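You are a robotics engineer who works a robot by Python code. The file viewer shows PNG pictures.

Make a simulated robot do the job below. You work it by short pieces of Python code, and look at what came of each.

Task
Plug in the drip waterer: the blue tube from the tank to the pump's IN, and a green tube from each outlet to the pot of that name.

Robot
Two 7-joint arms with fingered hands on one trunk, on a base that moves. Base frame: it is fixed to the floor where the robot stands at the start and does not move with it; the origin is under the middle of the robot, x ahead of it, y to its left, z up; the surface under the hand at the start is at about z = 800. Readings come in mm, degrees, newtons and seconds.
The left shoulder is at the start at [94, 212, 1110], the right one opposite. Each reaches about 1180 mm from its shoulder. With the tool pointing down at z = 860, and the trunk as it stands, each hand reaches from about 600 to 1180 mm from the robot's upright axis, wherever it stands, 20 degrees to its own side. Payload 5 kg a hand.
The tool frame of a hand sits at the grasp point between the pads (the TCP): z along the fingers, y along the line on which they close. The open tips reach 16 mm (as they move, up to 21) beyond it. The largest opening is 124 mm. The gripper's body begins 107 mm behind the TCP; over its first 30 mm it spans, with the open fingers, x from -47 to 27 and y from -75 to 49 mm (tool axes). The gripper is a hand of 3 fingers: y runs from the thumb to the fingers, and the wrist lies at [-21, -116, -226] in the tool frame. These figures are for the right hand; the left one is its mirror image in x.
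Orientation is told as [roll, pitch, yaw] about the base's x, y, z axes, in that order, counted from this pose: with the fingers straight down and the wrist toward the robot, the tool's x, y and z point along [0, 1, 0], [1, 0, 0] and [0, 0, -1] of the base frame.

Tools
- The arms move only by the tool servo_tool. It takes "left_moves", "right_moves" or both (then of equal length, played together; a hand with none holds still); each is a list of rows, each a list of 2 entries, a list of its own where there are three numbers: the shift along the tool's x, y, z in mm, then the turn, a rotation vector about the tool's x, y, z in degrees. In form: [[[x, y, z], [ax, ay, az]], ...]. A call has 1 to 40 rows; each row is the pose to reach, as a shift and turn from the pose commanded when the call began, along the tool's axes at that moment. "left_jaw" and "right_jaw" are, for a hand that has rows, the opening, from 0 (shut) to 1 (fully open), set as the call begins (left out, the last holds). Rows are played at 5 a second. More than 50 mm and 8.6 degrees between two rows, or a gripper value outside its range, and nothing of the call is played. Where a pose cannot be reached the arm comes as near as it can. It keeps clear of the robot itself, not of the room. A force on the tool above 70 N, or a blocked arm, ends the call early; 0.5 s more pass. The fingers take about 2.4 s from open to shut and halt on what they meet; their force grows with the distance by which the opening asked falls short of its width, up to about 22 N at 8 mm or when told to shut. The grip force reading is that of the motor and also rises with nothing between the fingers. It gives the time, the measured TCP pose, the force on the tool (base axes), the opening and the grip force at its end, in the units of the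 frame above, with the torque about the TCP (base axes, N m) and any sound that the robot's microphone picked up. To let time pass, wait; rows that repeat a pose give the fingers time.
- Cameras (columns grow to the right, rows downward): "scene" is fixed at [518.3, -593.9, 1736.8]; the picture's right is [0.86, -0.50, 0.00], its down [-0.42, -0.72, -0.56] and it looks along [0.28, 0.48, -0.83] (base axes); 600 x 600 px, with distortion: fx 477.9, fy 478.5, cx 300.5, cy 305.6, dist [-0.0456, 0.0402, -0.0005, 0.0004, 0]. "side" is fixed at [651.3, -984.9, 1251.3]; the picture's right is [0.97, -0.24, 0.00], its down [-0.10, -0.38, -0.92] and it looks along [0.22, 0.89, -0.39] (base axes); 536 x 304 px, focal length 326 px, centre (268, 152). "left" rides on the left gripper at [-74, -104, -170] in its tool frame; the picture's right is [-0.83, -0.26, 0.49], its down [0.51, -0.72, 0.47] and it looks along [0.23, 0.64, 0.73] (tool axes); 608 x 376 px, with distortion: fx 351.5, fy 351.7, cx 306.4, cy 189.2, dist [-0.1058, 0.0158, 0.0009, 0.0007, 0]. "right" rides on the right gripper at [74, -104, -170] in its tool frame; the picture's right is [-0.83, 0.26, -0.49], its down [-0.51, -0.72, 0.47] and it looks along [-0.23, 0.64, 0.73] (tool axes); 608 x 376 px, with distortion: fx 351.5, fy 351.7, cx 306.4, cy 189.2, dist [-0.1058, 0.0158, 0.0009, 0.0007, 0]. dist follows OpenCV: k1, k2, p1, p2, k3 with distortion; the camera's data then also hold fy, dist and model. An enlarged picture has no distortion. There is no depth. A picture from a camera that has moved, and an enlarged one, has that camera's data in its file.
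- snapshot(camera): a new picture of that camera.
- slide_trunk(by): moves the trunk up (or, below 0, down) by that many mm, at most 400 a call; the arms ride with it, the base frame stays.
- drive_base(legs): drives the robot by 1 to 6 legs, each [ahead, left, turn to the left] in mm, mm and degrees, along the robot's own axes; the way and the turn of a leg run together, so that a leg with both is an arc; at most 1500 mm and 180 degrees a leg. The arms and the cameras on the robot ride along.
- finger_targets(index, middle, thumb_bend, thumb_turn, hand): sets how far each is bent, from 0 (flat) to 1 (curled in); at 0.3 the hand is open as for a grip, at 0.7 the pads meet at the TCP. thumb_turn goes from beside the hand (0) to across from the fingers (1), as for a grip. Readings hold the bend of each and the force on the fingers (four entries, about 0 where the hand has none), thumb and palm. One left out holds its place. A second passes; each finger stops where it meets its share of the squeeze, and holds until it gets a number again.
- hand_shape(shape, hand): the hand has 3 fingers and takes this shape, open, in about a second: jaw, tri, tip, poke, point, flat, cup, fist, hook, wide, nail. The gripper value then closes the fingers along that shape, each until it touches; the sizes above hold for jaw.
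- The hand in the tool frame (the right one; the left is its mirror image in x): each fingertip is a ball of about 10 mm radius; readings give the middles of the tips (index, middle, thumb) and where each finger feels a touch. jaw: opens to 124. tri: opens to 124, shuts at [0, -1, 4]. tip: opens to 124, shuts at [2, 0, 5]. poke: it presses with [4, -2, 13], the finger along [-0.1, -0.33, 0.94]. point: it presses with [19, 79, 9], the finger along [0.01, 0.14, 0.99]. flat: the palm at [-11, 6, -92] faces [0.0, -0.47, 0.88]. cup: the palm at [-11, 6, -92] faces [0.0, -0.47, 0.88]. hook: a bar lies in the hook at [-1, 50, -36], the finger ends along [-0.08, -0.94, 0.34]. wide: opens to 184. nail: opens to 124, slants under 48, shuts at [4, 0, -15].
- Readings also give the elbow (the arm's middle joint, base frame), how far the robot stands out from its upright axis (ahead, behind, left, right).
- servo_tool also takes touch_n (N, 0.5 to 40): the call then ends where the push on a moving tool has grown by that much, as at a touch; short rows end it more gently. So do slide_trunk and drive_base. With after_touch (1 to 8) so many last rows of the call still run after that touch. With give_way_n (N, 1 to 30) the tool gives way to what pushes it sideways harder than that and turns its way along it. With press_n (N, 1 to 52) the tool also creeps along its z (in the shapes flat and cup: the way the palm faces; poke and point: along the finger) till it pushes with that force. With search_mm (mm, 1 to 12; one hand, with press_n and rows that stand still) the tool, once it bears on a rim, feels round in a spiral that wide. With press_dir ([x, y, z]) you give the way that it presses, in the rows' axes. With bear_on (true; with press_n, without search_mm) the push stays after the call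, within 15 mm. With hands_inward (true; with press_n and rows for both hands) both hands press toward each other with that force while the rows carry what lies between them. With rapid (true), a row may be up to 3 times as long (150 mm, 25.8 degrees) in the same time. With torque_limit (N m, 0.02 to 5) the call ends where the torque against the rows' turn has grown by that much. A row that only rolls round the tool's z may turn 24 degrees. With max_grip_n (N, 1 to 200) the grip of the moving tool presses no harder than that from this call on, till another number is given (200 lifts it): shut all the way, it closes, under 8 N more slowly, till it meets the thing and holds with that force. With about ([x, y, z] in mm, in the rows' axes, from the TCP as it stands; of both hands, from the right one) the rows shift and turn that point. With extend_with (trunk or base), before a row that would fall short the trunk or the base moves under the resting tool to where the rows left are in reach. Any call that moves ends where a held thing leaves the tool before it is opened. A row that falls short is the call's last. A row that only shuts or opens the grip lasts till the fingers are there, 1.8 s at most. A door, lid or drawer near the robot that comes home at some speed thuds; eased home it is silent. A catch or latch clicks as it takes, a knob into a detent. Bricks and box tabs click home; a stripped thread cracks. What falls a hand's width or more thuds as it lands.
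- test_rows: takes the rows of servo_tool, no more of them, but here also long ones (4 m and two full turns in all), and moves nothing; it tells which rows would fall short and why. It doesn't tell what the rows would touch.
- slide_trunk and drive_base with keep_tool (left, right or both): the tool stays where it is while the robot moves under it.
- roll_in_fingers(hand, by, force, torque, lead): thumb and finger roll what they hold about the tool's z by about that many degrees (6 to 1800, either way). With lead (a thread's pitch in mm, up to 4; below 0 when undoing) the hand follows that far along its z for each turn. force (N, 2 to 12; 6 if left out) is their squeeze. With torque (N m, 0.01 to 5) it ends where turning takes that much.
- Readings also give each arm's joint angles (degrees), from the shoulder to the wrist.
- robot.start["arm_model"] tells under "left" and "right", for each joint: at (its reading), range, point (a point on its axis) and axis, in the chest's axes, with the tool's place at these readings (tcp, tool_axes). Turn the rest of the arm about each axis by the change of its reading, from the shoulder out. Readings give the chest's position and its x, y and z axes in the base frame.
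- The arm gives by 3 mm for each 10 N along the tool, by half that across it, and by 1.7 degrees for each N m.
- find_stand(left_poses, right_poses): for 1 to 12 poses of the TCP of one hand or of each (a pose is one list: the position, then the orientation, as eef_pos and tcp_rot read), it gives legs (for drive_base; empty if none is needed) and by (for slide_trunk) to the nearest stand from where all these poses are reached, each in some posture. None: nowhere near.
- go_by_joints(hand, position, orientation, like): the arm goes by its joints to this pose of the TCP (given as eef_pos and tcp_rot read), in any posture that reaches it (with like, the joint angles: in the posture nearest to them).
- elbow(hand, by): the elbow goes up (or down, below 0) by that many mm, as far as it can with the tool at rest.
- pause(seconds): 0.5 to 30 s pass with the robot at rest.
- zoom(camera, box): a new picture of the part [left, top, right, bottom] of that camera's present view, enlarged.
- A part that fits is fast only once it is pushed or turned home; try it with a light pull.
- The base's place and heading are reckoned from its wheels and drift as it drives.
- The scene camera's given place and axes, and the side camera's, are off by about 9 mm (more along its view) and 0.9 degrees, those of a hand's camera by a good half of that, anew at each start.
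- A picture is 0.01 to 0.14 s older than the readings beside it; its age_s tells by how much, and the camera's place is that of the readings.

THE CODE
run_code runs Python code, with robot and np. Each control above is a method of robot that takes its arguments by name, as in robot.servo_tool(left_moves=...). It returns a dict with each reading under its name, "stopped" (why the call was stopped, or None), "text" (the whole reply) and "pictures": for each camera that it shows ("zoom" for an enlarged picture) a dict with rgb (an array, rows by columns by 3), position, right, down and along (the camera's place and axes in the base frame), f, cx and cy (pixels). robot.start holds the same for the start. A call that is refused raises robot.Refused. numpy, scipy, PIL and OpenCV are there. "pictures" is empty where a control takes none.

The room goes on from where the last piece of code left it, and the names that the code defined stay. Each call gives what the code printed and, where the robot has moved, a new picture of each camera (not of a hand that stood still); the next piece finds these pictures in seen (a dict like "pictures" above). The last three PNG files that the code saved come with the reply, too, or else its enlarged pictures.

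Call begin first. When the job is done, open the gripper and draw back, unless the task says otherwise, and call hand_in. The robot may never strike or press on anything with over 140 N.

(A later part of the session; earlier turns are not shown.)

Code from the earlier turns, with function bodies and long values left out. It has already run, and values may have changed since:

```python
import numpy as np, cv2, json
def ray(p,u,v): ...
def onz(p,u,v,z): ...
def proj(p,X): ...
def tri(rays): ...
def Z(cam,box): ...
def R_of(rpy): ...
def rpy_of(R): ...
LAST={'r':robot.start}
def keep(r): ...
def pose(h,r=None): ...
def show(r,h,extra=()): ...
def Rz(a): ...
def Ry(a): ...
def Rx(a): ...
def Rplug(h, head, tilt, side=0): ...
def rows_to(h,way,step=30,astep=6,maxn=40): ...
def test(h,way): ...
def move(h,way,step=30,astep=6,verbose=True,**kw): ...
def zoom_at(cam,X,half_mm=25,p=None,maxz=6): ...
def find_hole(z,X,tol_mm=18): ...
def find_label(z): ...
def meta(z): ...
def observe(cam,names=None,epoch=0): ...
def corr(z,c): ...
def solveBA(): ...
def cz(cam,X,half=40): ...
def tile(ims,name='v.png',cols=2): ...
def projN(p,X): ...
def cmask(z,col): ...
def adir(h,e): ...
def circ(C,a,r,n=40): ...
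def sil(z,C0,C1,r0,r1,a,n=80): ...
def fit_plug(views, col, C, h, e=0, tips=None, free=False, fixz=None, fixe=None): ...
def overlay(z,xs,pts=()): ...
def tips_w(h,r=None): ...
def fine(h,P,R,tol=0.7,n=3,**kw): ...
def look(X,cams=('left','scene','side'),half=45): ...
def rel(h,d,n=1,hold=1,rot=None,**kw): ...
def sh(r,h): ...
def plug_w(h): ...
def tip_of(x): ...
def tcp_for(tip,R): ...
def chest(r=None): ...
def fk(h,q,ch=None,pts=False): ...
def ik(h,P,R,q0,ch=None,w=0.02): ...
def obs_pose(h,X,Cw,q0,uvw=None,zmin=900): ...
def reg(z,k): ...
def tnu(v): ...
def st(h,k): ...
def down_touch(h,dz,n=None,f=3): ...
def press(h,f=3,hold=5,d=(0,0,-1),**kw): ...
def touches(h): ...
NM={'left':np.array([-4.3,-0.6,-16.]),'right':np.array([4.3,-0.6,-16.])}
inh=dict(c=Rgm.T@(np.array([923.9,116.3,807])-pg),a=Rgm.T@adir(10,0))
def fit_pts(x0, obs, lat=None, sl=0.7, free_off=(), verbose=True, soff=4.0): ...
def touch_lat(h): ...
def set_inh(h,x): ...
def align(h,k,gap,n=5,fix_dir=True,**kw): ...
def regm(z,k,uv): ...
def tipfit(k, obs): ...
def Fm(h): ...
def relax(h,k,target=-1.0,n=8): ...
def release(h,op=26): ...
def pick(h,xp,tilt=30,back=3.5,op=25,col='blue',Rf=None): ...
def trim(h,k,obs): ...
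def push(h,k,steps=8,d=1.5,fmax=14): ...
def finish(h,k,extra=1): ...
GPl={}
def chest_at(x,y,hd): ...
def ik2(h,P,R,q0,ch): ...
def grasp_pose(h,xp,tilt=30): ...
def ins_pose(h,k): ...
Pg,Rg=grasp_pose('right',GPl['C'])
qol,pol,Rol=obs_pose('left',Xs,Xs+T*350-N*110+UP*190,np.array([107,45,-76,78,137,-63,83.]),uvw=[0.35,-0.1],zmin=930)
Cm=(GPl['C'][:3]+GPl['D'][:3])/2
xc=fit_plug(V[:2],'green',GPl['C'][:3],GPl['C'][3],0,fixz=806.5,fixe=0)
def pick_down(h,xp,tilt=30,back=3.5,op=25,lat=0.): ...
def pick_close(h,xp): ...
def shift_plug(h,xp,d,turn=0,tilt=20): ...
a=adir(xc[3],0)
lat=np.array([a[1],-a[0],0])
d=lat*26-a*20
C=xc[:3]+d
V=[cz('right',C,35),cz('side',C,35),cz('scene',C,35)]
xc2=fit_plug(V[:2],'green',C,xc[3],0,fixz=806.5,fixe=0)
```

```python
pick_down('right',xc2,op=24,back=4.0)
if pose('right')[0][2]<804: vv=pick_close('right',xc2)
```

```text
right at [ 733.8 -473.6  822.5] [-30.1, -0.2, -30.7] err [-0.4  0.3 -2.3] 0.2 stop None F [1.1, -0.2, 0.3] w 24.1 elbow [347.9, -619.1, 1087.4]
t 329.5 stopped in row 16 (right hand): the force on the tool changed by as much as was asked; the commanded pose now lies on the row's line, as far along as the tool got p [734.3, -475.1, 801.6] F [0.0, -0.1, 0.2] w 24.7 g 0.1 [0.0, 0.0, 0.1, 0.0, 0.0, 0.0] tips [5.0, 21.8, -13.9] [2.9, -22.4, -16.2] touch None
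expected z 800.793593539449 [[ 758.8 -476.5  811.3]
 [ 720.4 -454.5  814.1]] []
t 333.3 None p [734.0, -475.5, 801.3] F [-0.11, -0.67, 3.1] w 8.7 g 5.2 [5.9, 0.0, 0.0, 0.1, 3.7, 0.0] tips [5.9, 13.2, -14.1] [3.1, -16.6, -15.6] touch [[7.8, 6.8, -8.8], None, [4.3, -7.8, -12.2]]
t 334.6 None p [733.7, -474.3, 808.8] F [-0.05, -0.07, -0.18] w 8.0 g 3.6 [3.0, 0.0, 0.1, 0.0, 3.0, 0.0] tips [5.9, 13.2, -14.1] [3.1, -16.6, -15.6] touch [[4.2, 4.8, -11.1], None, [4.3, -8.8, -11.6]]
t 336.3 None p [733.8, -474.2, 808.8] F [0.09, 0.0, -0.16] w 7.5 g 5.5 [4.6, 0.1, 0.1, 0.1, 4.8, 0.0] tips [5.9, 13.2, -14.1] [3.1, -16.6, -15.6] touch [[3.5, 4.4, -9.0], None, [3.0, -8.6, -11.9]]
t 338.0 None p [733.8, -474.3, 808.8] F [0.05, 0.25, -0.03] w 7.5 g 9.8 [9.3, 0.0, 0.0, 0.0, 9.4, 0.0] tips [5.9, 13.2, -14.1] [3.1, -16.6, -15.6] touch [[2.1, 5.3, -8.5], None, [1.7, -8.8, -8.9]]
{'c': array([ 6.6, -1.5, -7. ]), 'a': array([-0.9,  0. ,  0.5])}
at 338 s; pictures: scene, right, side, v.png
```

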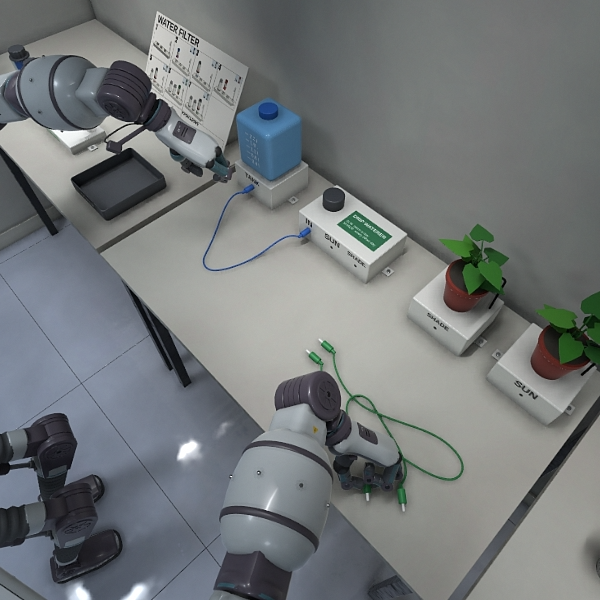

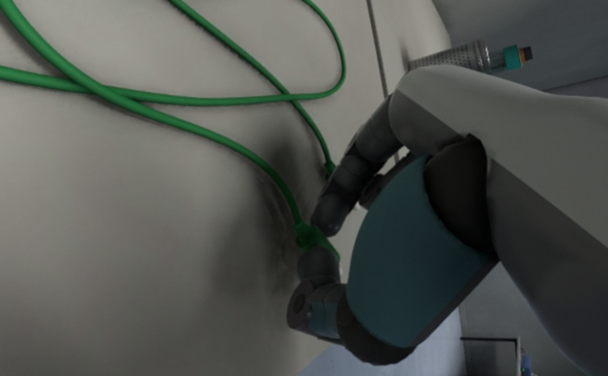

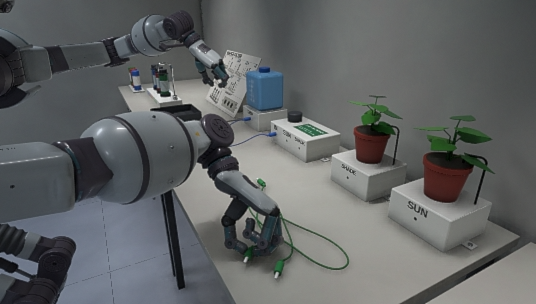

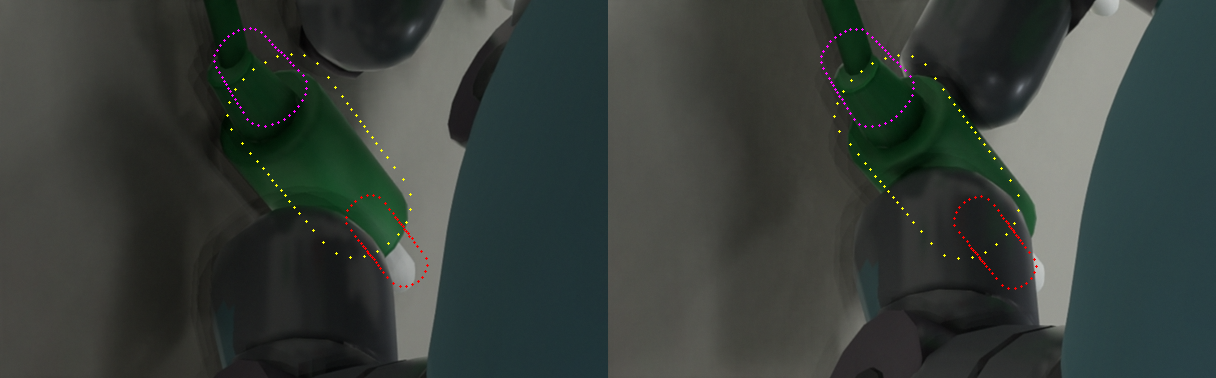

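```python
p,R=pose('right')
way=[(p+[5,10,50],None),([770,-420,940],Rplug('right',-90,30)),([830,-330,985],Rplug('right',-30,30)),([880,-220,950],Rplug('right',30,30))]
print(test('right',way))
r=move('right',way,step=14,astep=5); sh(r,'right')
zs=Z('side',[200,150,400,290]); zsc=Z('scene',[280,300,500,520])
```

```text
every row is in reach
right fingertips at the last pose, as now bent (base frame): [[863.0, -215.0, 959.0], [861.0, -235.0, 1017.0], [879.0, -240.0, 962.0]]
right at [ 879.7 -219.4  950. ] [-29.8, -0.5, 120.0] err [-0.3  0.6  0. ] 0.5 stop None F [-0.7, -0.1, 0.3] w 4.5 elbow [448.7, -534.0, 1092.2]
t 345.6 None p [879.7, -219.4, 950.0] F [-0.7, -0.1, 0.3] w 4.5 g 9.9 [9.0, 0.1, 0.1, 0.1, 8.8, 0.0] tips [6.5, 12.1, -13.4] [3.9, -15.7, -16.1] touch [[4.1, 4.7, -7.6], None, [2.8, -9.2, -8.8]]
at 346 s; pictures: scene, right, side, 625_zoom.png, 626_zoom.png
```

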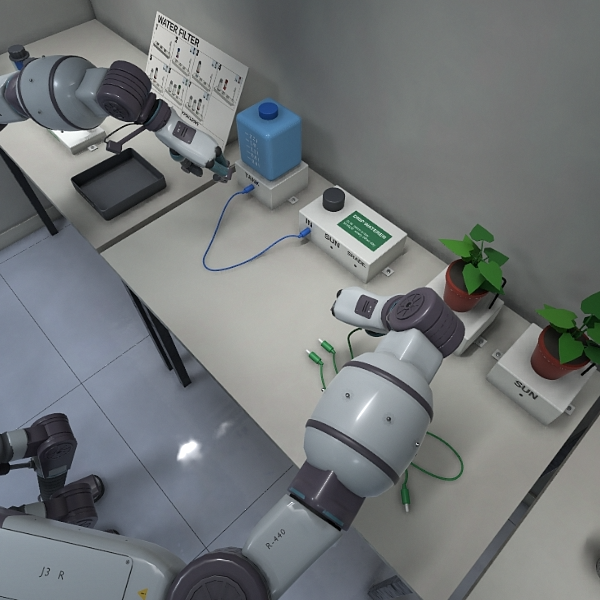

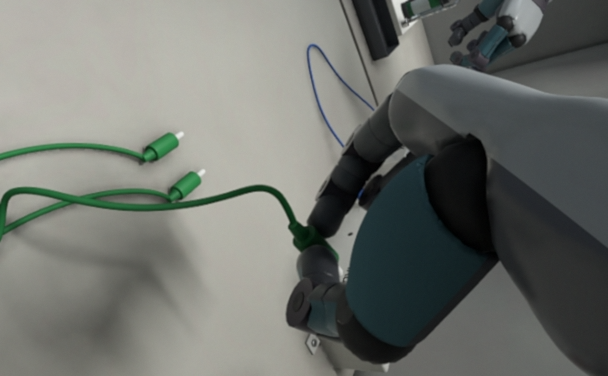

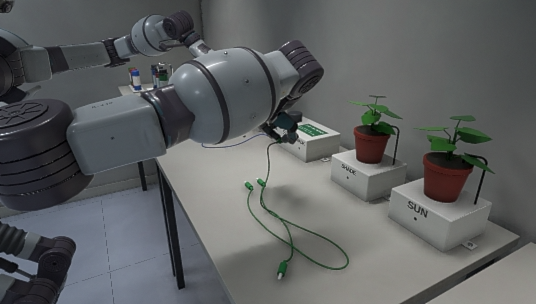

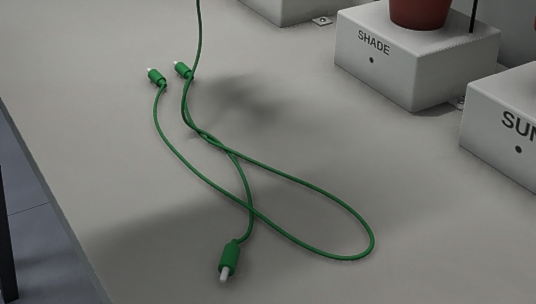

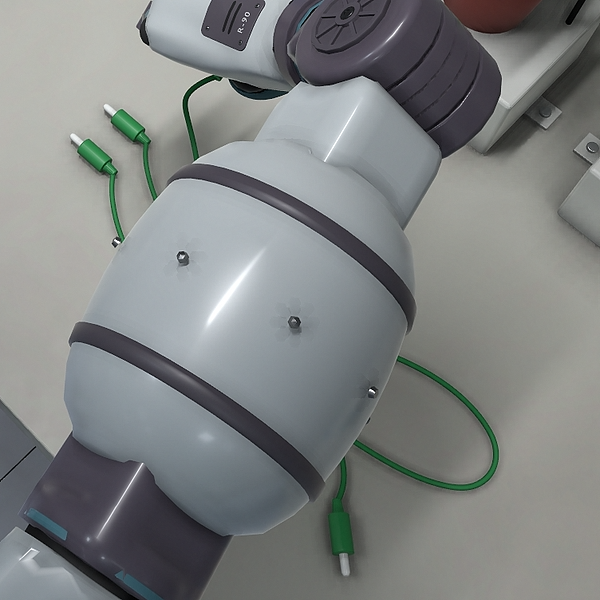

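```python
pl,Rl=pose('left'); move('left',[([700,380,1040],Rl)],step=25)
r=move('right',[([895,-120,960],Rplug('right',50,30))],step=8,astep=4); sh(r,'right')
a1=Z('side',[200,130,400,270])['rgb']
r=move('right',[([895,-60,970],Rplug('right',55,30))],step=6,astep=4); sh(r,'right')
a2=Z('side',[200,130,400,270])['rgb']
tile([a1,a2])
```

```text
left at [ 701.9  378.  1038.6] [20.1, -0.1, -50.1] err [ 1.9 -2.  -1.4] 0.2 stop None F [-0.3, -0.4, -0.2] w 26.4 elbow [236.9, 672.6, 1115.7]
right at [ 893.7 -120.7  960.3] [-30.1, 0.1, 139.9] err [-1.3 -0.7  0.3] 0.2 stop None F [0.4, -0.5, 0.9] w 4.5 elbow [516.4, -438.3, 1098.0]
t 351.2 None p [893.7, -120.7, 960.3] F [0.4, -0.5, 0.9] w 4.5 g 9.6 [9.1, 0.0, 0.0, 0.1, 8.7, 0.0] tips [6.5, 12.1, -13.4] [3.9, -15.7, -16.1] touch [[3.1, 5.1, -7.9], None, [2.7, -8.6, -9.7]]
right at [895.2 -58.4 970.3] [-30.0, -0.1, 145.1] err [0.2 1.6 0.3] 0.1 stop None F [0.8, 0.2, 0.2] w 4.5 elbow [537.8, -383.8, 1109.5]
t 353.8 None p [895.2, -58.4, 970.3] F [0.8, 0.2, 0.2] w 4.5 g 9.9 [9.2, 0.0, 0.1, 0.0, 8.8, 0.0] tips [6.5, 12.1, -13.4] [3.9, -15.7, -16.1] touch [[2.9, 5.6, -7.9], None, [3.3, -9.4, -8.9]]
at 354 s; pictures: scene, right, left, side, v.png
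```

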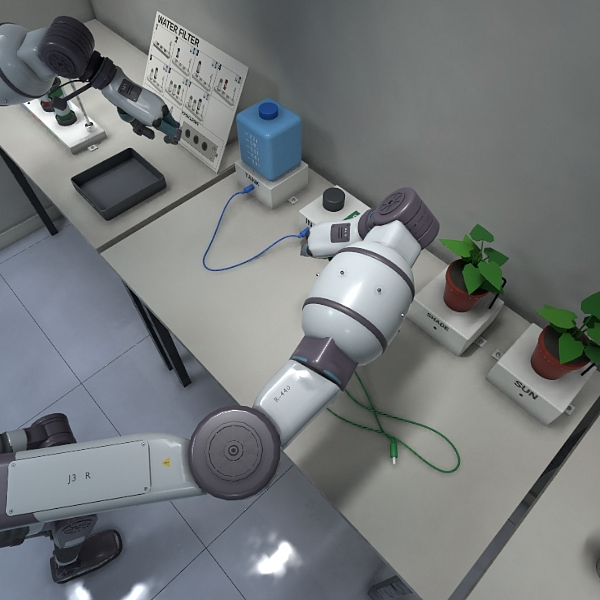

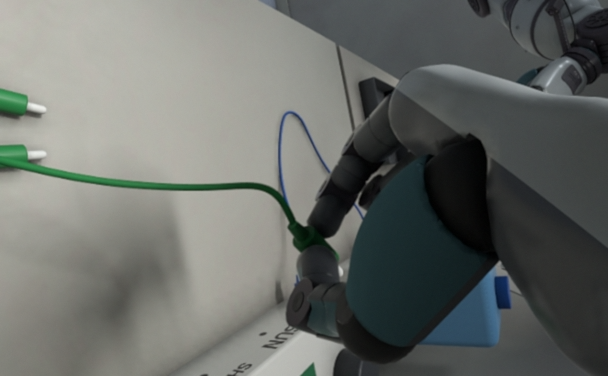

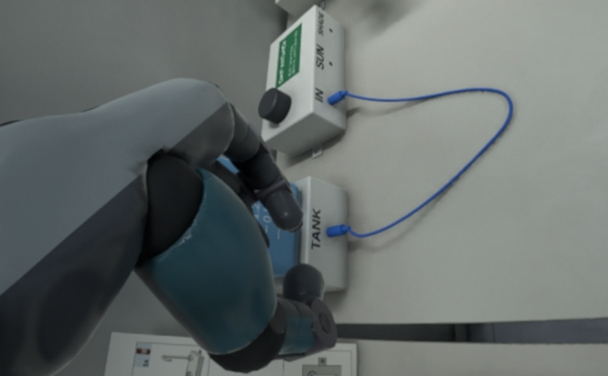

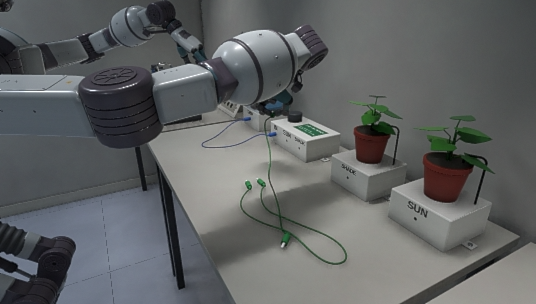

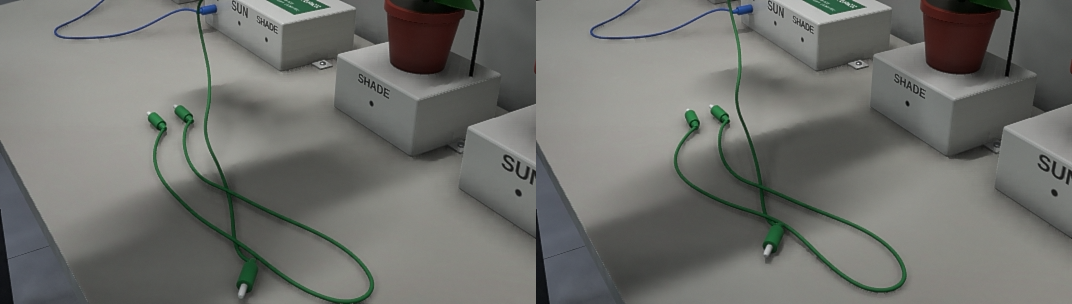

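```python
ims=[]
for P,tl in (([890,-60,1040],40),([885,-70,1110],50)):
    t=test('right',[(P,Rplug('right',55,tl))]); print(t[:150])
    r=move('right',[(P,Rplug('right',55,tl))],step=6,astep=4); sh(r,'right')
    ims.append(Z('side',[200,130,400,270])['rgb'])
tile(ims)
```

```text
every row is in reach
right fingertips at the last pose, as now bent (base frame): [[873.0, -66.0, 1046.0], [873.0, -92.0, 1102.0], [896.0, -82.0, 104
right at [ 890.   -62.1 1038.6] [-40.1, -0.3, 144.9] err [ 0.  -2.1 -1.4] 0.3 stop None F [0.4, -0.5, 0.2] w 4.5 elbow [524.2, -420.3, 1113.1]
t 357.3 None p [890.0, -62.1, 1038.6] F [0.4, -0.5, 0.2] w 4.5 g 9.7 [9.1, 0.0, 0.1, 0.0, 8.8, 0.1] tips [6.5, 12.1, -13.4] [3.9, -15.7, -16.1] touch [[2.8, 4.9, -8.5], None, [2.7, -8.5, -9.3]]
every row is in reach
right fingertips at the last pose, as now bent (base frame): [[867.0, -75.0, 1114.0], [862.0, -108.0, 1166.0], [890.0, -90.0, 11
right at [ 885.   -68.3 1111.1] [-49.7, 0.1, 145.1] err [0.  1.7 1.1] 0.3 stop None F [-0.3, 0.1, -0.2] w 5.6 elbow [514.9, -443.8, 1122.4]
t 360.3 None p [885.0, -68.3, 1111.1] F [-0.3, 0.1, -0.2] w 5.6 g 9.6 [9.5, 0.1, 0.0, 0.1, 9.3, 0.1] tips [6.0, 11.9, -14.5] [5.1, -16.6, -14.8] touch [[3.6, 5.1, -7.8], None, [2.6, -9.7, -7.6]]
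at 360 s; pictures: scene, right, side, v.png
```

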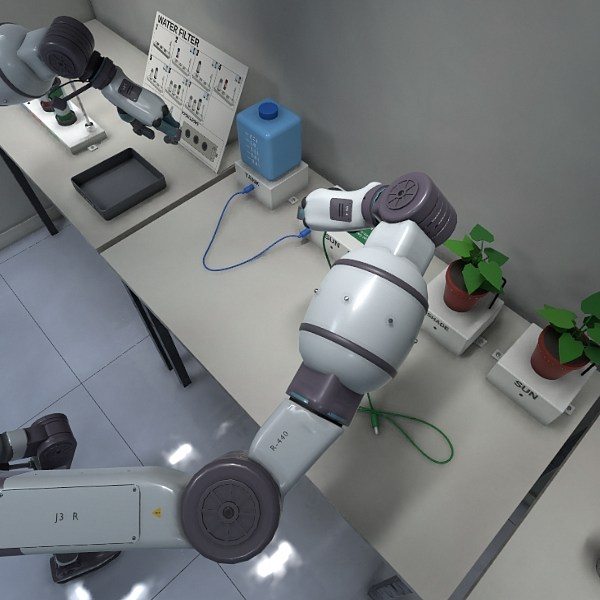

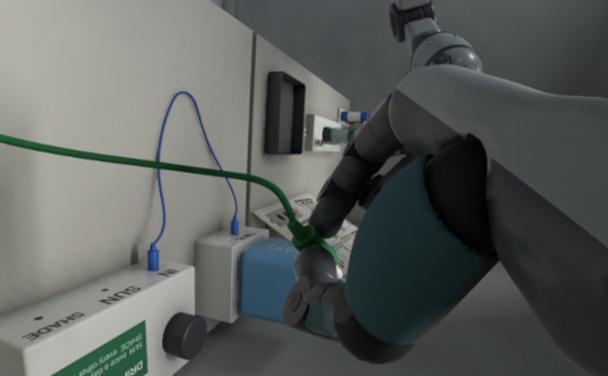

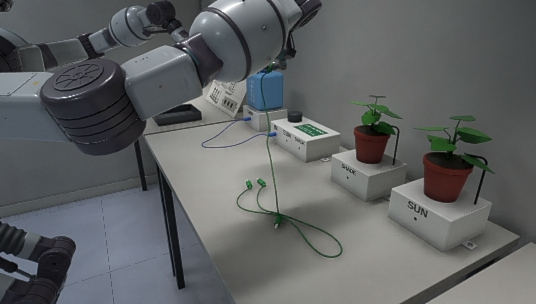

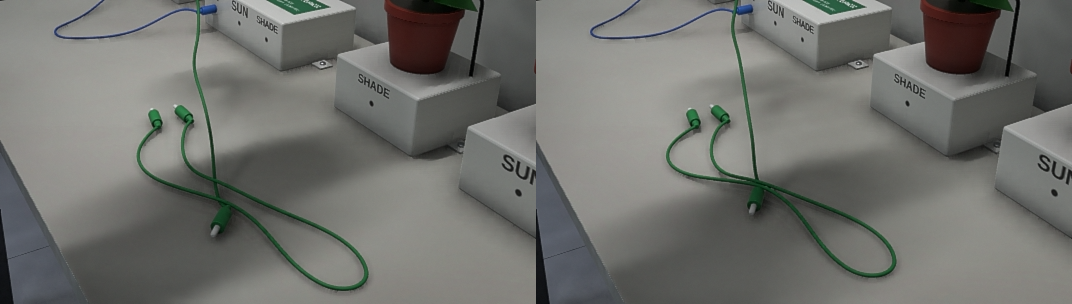

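```python
Rv=Rplug('right',50,65)
way=[([875,-160,1175],Rplug('right',52,58)),([860,-260,1215],Rv),([855,-290,1250],Rv)]
print(test('right',way)[:200])
r=move('right',way,step=8,astep=4); sh(r,'right')
tile([Z('side',[200,130,400,270])['rgb'],Z('side',[235,170,335,240])['rgb']])
```

```text
every row is in reach
right fingertips at the last pose, as now bent (base frame): [[836.0, -295.0, 1250.0], [820.0, -338.0, 1291.0], [858.0, -314.0, 1251.0]]
right at [ 856.  -292.3 1248.7] [-65.1, 0.0, 140.2] err [ 1.  -2.3 -1.3] 0.2 stop None F [-0.2, -0.8, -1.1] w 4.7 elbow [431.8, -545.5, 1143.3]
t 367.8 None p [856.0, -292.3, 1248.7] F [-0.2, -0.8, -1.1] w 4.7 g 10.3 [9.1, 0.0, 0.1, 0.0, 8.8, 0.0] tips [5.9, 11.8, -12.9] [2.2, -15.4, -16.1] touch [[2.3, 5.3, -6.0], None, [0.6, -9.7, -8.8]]
at 368 s; pictures: scene, right, side, v.png
```

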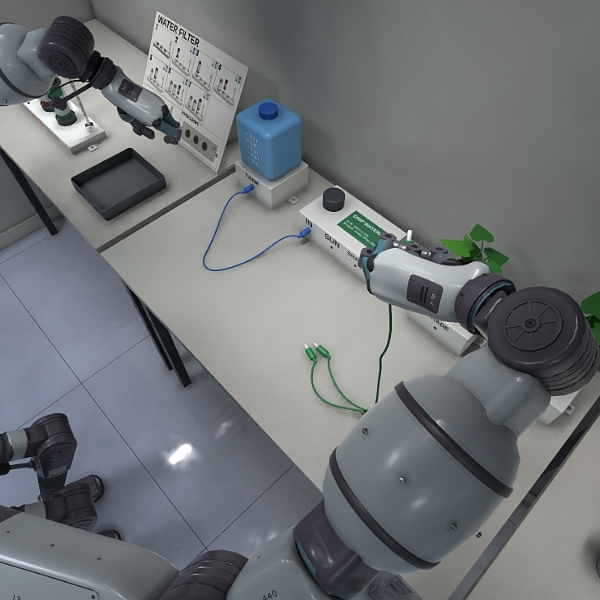

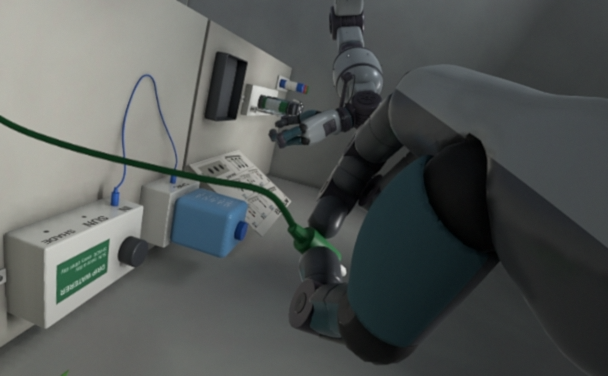

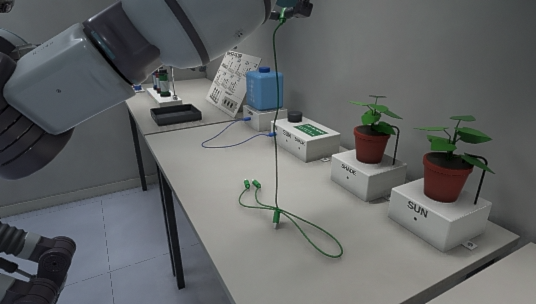

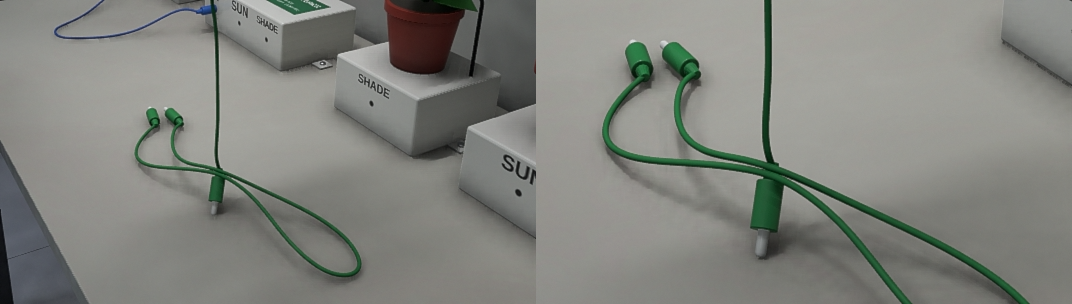

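```python
r=rel('right',[20,35,15],n=8); sh(r,'right')
a1=Z('side',[235,160,335,230])['rgb']
r=rel('right',[15,35,15],n=8); sh(r,'right')
tile([a1,Z('side',[235,160,335,230])['rgb'],cz('right',plug_w('right')[:3],25)['rgb']])
```

```text
t 372.0 None p [874.3, -256.1, 1265.2] F [-0.7, -0.2, 0.1] w 5.4 g 10.4 [9.8, 0.1, 0.1, 0.0, 9.5, 0.0] tips [5.3, 11.6, -14.6] [3.3, -17.1, -16.1] touch [[1.2, 5.0, -8.2], None, [1.4, -9.6, -8.5]]
t 374.2 None p [890.8, -220.9, 1279.6] F [0.1, 0.4, 0.3] w 5.4 g 9.7 [9.7, 0.0, 0.1, 0.0, 9.5, 0.0] tips [5.3, 11.6, -14.6] [3.3, -17.1, -16.1] touch [[1.4, 5.3, -7.8], None, [1.2, -10.2, -7.7]]
at 374 s; pictures: scene, right, side, v.png
```

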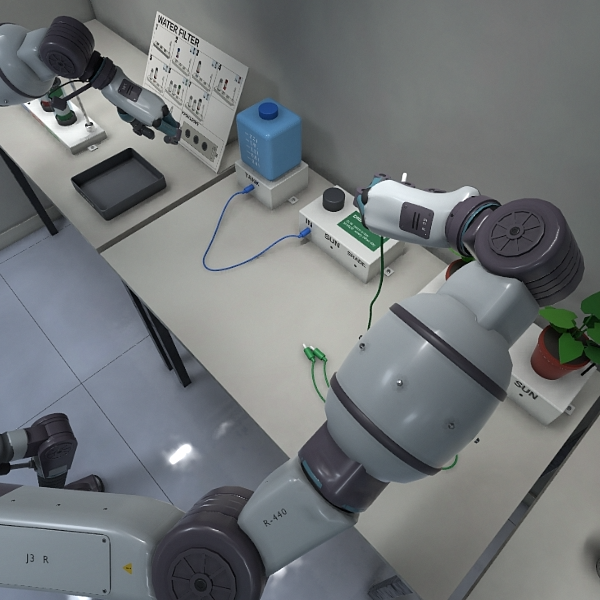

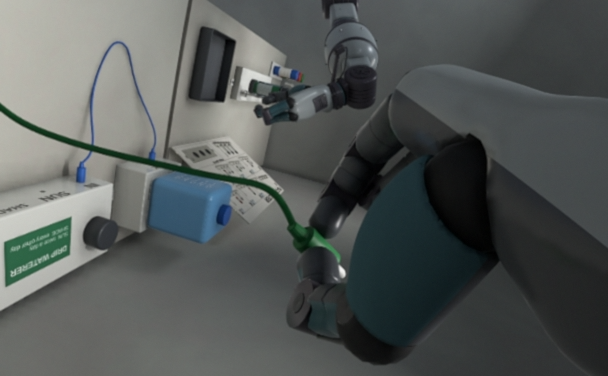

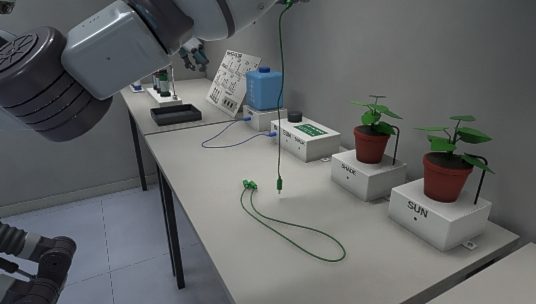

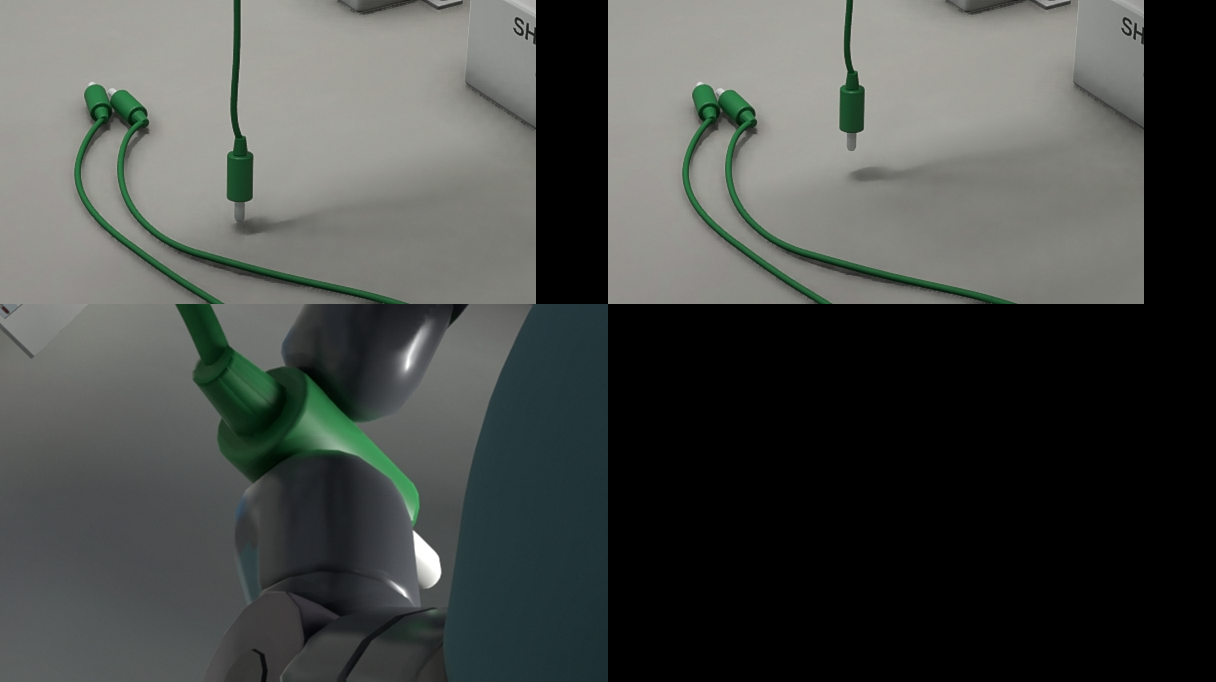

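```python
Rv=Rplug('right',40,60)
way1=[([935,-310,1280],Rv),([1000,-385,1280],Rv)]
print(test('right',way1)[:200])
r=move('right',way1,step=6,astep=4); r=keep(robot.pause(seconds=2)); sh(r,'right')
a1=Z('side',[250,150,410,260])['rgb']
way2=[([1000,-385,1256],Rv),([990,-360,1228],Rv),([980,-335,1200],Rplug('right',40,55))]
r=move('right',way2,step=5,astep=4); sh(r,'right')
tile([a1,Z('side',[250,150,410,260])['rgb']])
```

```text
right hand would fall short: row 2 (row 2: the arm is stretched; short by 51.0 mm and 0.0 degrees; no clear posture reaches the last pose from here; it does with the base 200.0 mm ahead and 0.0 to the
right at [ 965.1 -347.2 1280. ] [-60.0, 0.4, 129.6] err [-34.9  37.8   0. ] 0.6 stop None F [0.6, 0.4, -0.5] w 4.7 elbow [512.1, -392.1, 1264.2]
t 384.5 None p [965.4, -347.1, 1279.9] F [0.07, -0.01, -0.38] w 4.5 g 9.8 [9.5, 0.0, 0.0, 0.0, 9.5, 0.0] tips [6.5, 11.2, -14.0] [2.8, -16.0, -15.1] touch [[0.2, 5.2, -5.5], None, [-1.4, -9.8, -6.9]]
right at [ 964.7 -346.9 1279.3] [-59.9, 0.4, 129.7] err [-15.3 -11.9  79.3] 4.9 stop None F [-0.7, -0.1, -0.3] w 4.5 elbow [509.2, -393.8, 1262.0]
t 385.1 None p [964.7, -346.9, 1279.3] F [-0.7, -0.1, -0.3] w 4.5 g 9.8 [9.4, 0.1, 0.0, 0.0, 9.4, 0.0] tips [6.5, 11.2, -14.0] [2.8, -16.0, -15.1] touch [[0.2, 4.8, -5.8], None, [-1.0, -10.0, -5.4]]
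at 385 s; pictures: scene, right, side, v.png
```

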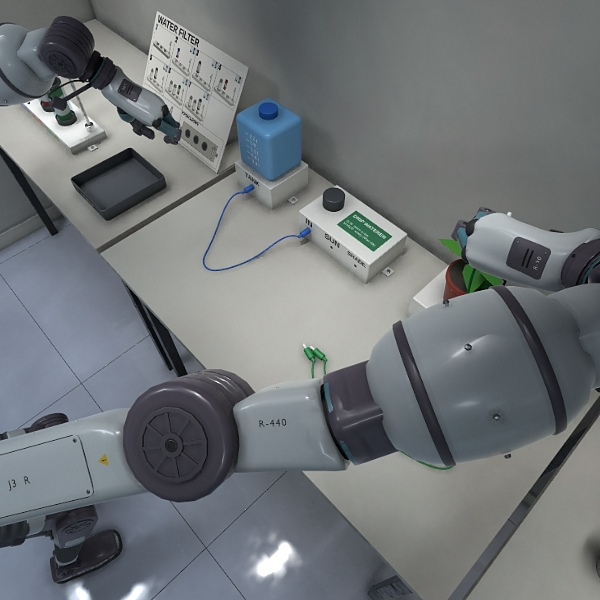

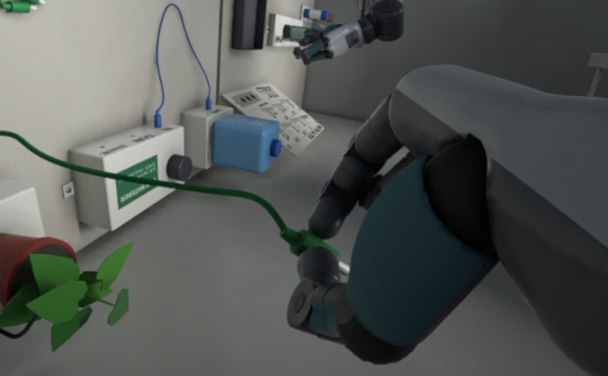

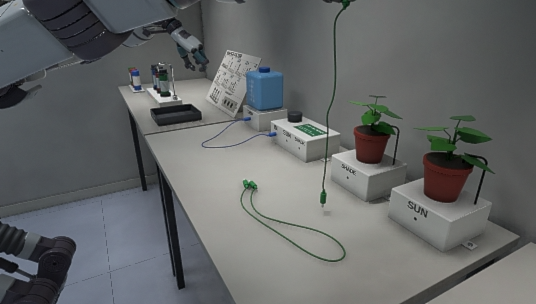

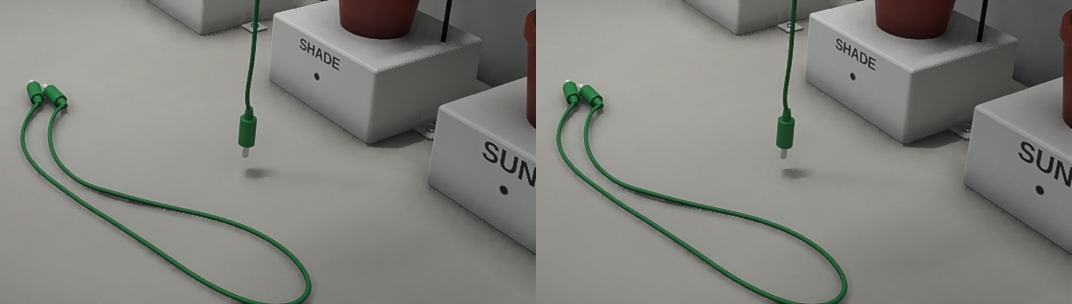

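```python
print(r['text'][-500:])
p,R=pose('right')
way=[(p+[-8,6,-22],R),(p+[-10,30,-50],R),([945,-280,1185],Rplug('right',40,52))]
t=test('right',way); print(t[:200])
if 'every row' in t:
    r=move('right',way,step=6,astep=4); sh(r,'right')
tile([Z('side',[250,150,410,260])['rgb'],cz('right',plug_w('right')[:3],25)['rgb']])
```

```text
, 131.2, -106.2, -143.7]
right_elbow: [509.2, -393.8, 1262.0]
right hand out of reach, approached as far as the arm can: row 1 (row 1: the arm is stretched; short by 4.0 mm and 0.0 degrees)
right joints allow a turn about the tool's z of: [110.0, 0.0]
trunk travel left (down, up): [-297.0, 266.0]
robot x, y, heading: [3.2, 1.3, -0.1]
stands out: [996.0, 294.0, 754.0, 627.0]
chest position: [78.9, -0.2, 1117.4]
chest axes: [[0.8176, 0.0001, -0.5758], [0.0, 1.0, 0.0001], [0.5758, -0.0001, 0.8176]]
every row is in reach
right fingertips at the last pose, as now bent (base frame): [[926.0, -280.0, 1189.0], [910.0, -312.0, 1239.0], [945.0, -300.0, 1192.0]]
right at [ 943.6 -278.8 1186.2] [-52.2, -0.3, 129.9] err [-1.4  1.2  1.2] 0.4 stop None F [0.1, 0.3, -1.2] w 4.4 elbow [485.1, -483.3, 1167.4]
t 389.9 None p [943.6, -278.8, 1186.2] F [0.1, 0.3, -1.2] w 4.4 g 9.8 [9.3, 0.0, 0.0, 0.1, 9.2, 0.1] tips [6.4, 12.5, -14.1] [2.6, -15.7, -16.1] touch [[0.3, 5.1, -6.2], None, [-0.3, -10.2, -5.2]]
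at 390 s; pictures: scene, right, side, v.png
```

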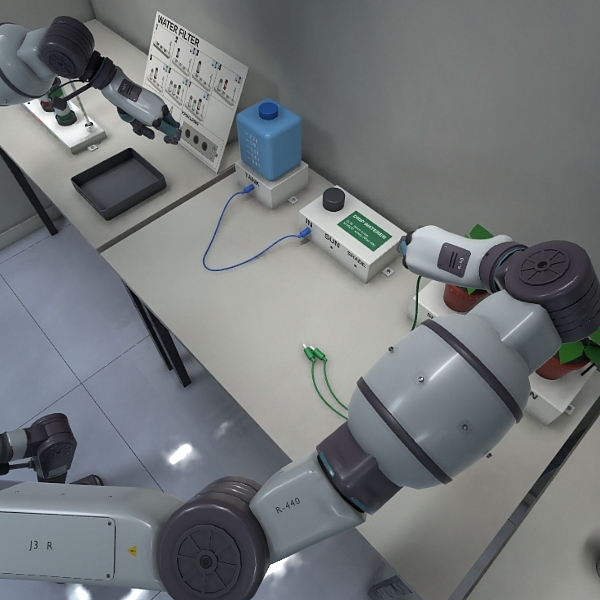

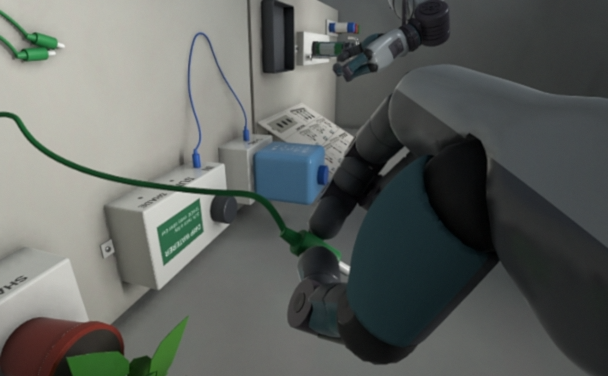

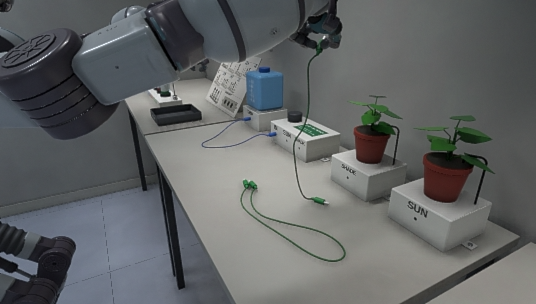

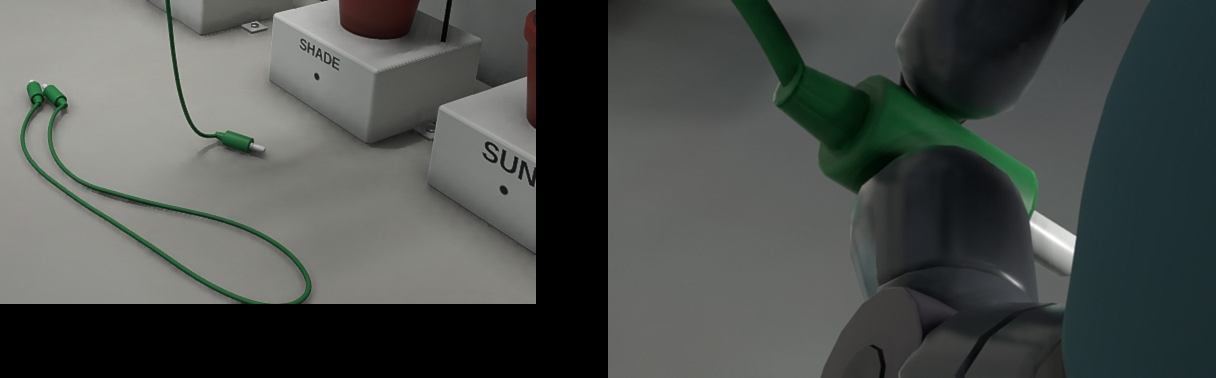

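```python
way=[([925,-195,1085],Rplug('right',40,38)),([910,-100,965],Rplug('right',35,20)),([900,-20,850],Rplug('right',25,6))]
t=test('right',way); print(t[:200])
if 'every row' in t:
    r=move('right',way,step=13,astep=4); sh(r,'right')
x=plug_w('right')
tile([Z('side',[200,110,400,240])['rgb'],cz('right',x[:3],25)['rgb'],cz('side',x[:3],25)['rgb'],cz('left',x[:3],25)['rgb']])
```

```text
every row is in reach
right fingertips at the last pose, as now bent (base frame): [[889.0, -13.0, 862.0], [907.0, -21.0, 921.0], [903.0, -37.0, 864.0]]
right at [900.7 -21.8 848.2] [-5.9, 0.2, 115.4] err [ 0.7 -1.8 -1.8] 0.5 stop None F [-0.2, -0.1, -0.5] w 4.5 elbow [557.8, -338.3, 1077.7]
t 400.2 None p [900.7, -21.8, 848.2] F [-0.2, -0.1, -0.5] w 4.5 g 9.8 [9.3, 0.0, 0.1, 0.0, 9.2, 0.1] tips [6.4, 12.5, -14.1] [2.6, -15.7, -16.1] touch [[0.4, 4.6, -6.0], None, [-2.3, -10.1, -6.3]]
Traceback (most recent call last):
  File "code63", line 7, in <module>
    tile([Z('side',[200,110,400,240])['rgb'],cz('right',x[:3],25)['rgb'],cz('side',x[:3],25)['rgb'],cz('left',x[:3],25)['rgb']])
                                                                                                    ~~~~~~~~~~~~~~~~~~~^^^^^^^
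TypeError: 'NoneType' object is not subscriptable
at 400 s; pictures: scene, right, side, 668_zoom.png, 670_zoom.png, 672_zoom.png
```

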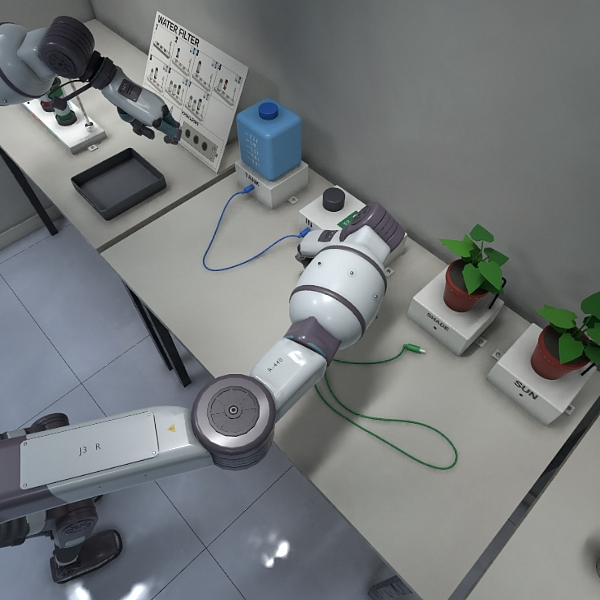

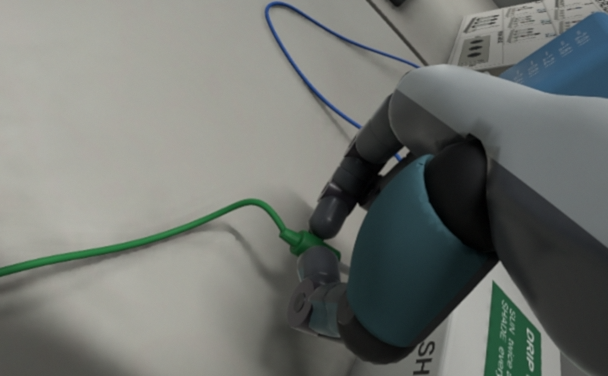

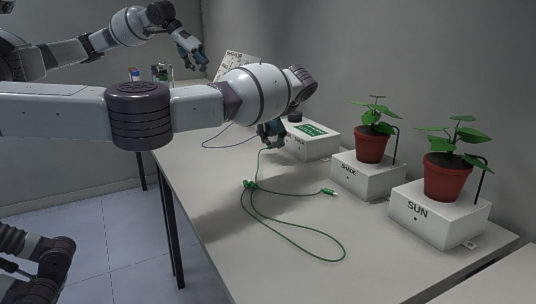

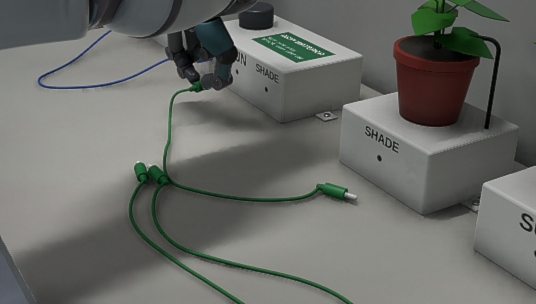

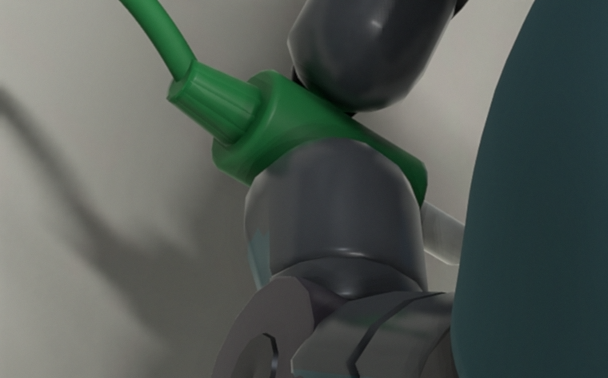

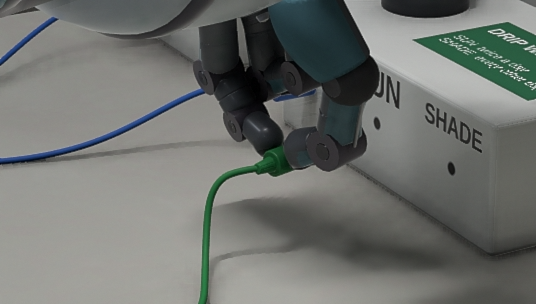

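```python
r=rel('right',[0,0,-32],n=4); r=down_touch('right',20,f=2.5); sh(r,'right')
r=rel('right',[0,0,0],hold=6,right_jaw=24/124)
r=rel('right',[0,0,45],n=5)
p,R=pose('right'); C=np.r_[p[:2]-[4,2],806.5]
move('right',[(p+[-10,-25,20],Rplug('right',25,25))],step=10,astep=4)
V=[cz('right',C,35),cz('side',C,35),cz('scene',C,35)]
xc3=fit_plug(V[:2],'green',C,25,0,fixz=806.5,fixe=0); print(xc3)
tile([overlay(z,[xc3]) for z in V])
```

```text
t 404.5 stopped in row 13 (right hand): the force on the tool changed by as much as was asked; the commanded pose now lies on the row's line, as far along as the tool got p [900.8, -19.8, 802.3] F [0.0, -0.2, 0.4] w 4.4 g 11.9 [11.0, 0.0, 0.1, 0.1, 11.1, 0.1] tips [5.8, 11.3, -14.4] [2.6, -15.7, -16.1] touch [[0.2, 4.3, -5.6], None, [-1.4, -10.2, -5.7]]
right at [890.6 -46.  866.2] [-25.1, -0.1, 114.7] err [ 0.2 -0.7 -1.1] 0.3 stop None F [0.3, -0.5, 0.6] w 24.9 elbow [513.1, -443.9, 1057.1]
[897.4 -17.4 806.6   6.   -0.2]
at 410 s; pictures: scene, right, side, v.png
```

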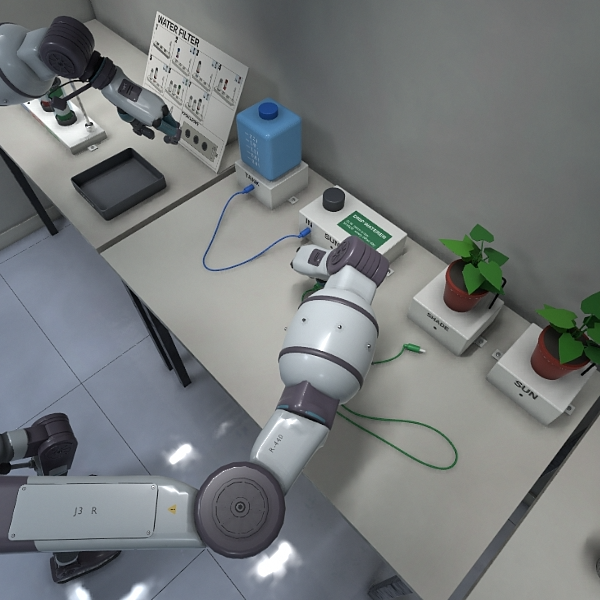

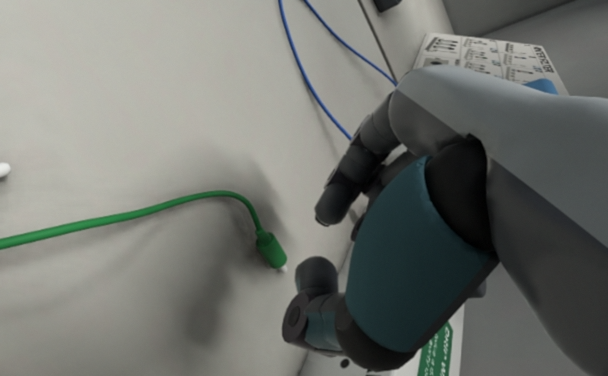

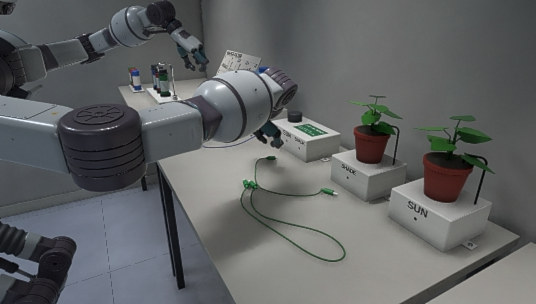

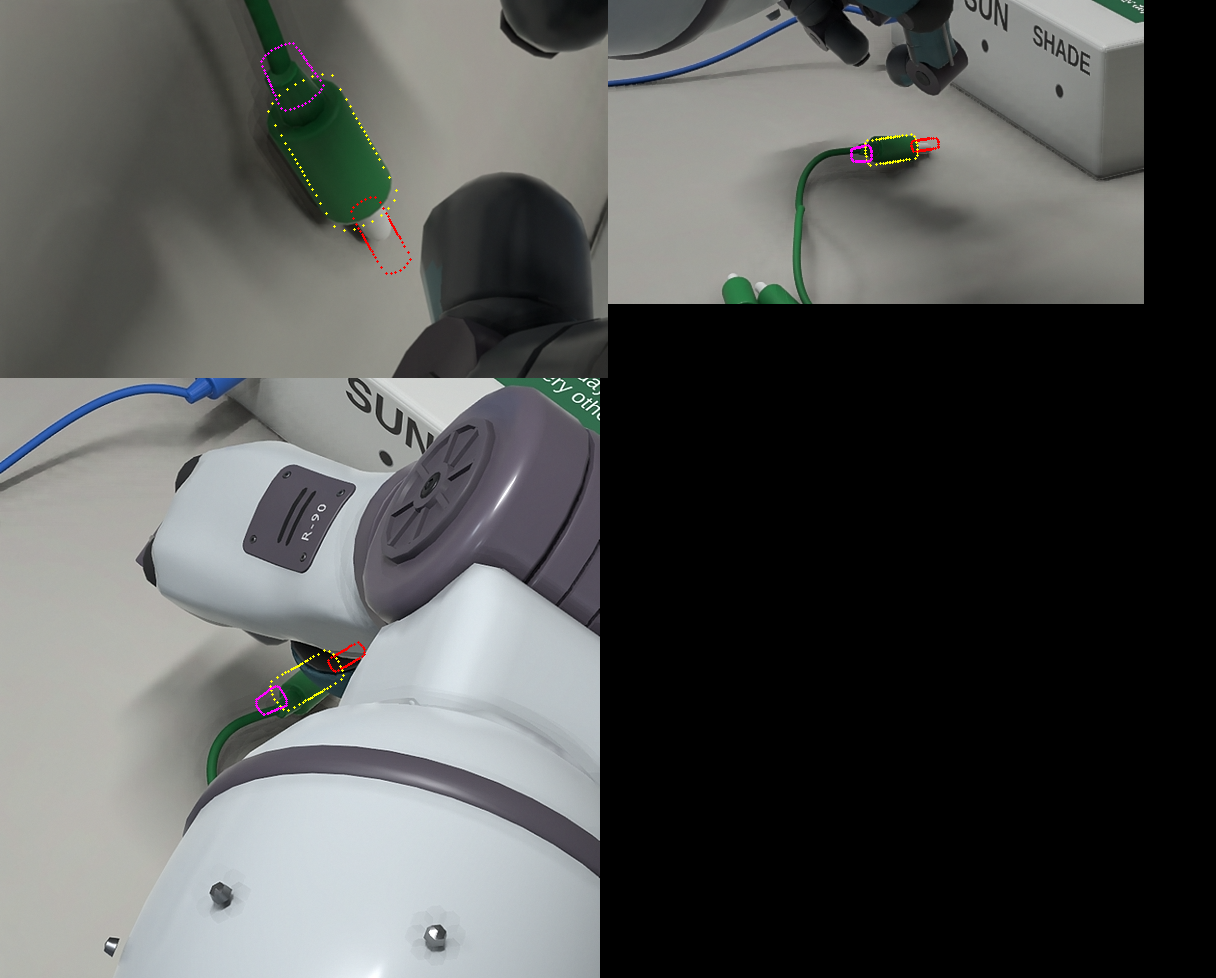

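```python
t=test('left',[(pol+[-20,100,70],Rol),(pol+[0,60,0],Rol)]); print(t[:100])
move('left',[(pol+[-20,100,70],Rol),(pol+[0,60,0],Rol)],step=20,astep=5)
V=[cz('right',C,25),cz('side',C,25),cz('left',C,25),cz('scene',C,35)]
xc3=fit_plug(V[:3],'green',xc3[:3],xc3[3],-5); print(xc3)
tile([z['rgb'] for z in V[1:3]]+[overlay(z,[xc3]) for z in V])
```

```text
every row is in reach
left fingertips at the last pose, as now bent (base frame): [[793.0, 158.0, 91
Traceback (most recent call last):
  File "code65", line 3, in <module>
    move('left',[(pol+[-20,100,70],Rol),(pol+[0,60,0],Rol)],step=20,astep=5)
    ~~~~^^^^^^^^^^^^^^^^^^^^^^^^^^^^^^^^^^^^^^^^^^^^^^^^^^^^^^^^^^^^^^^^^^^^
  File "code7", line 29, in move
    assert len(rows)<=39,len(rows)
           ^^^^^^^^^^^^^
AssertionError: 40
at 410 s; pictures: scene, side
```

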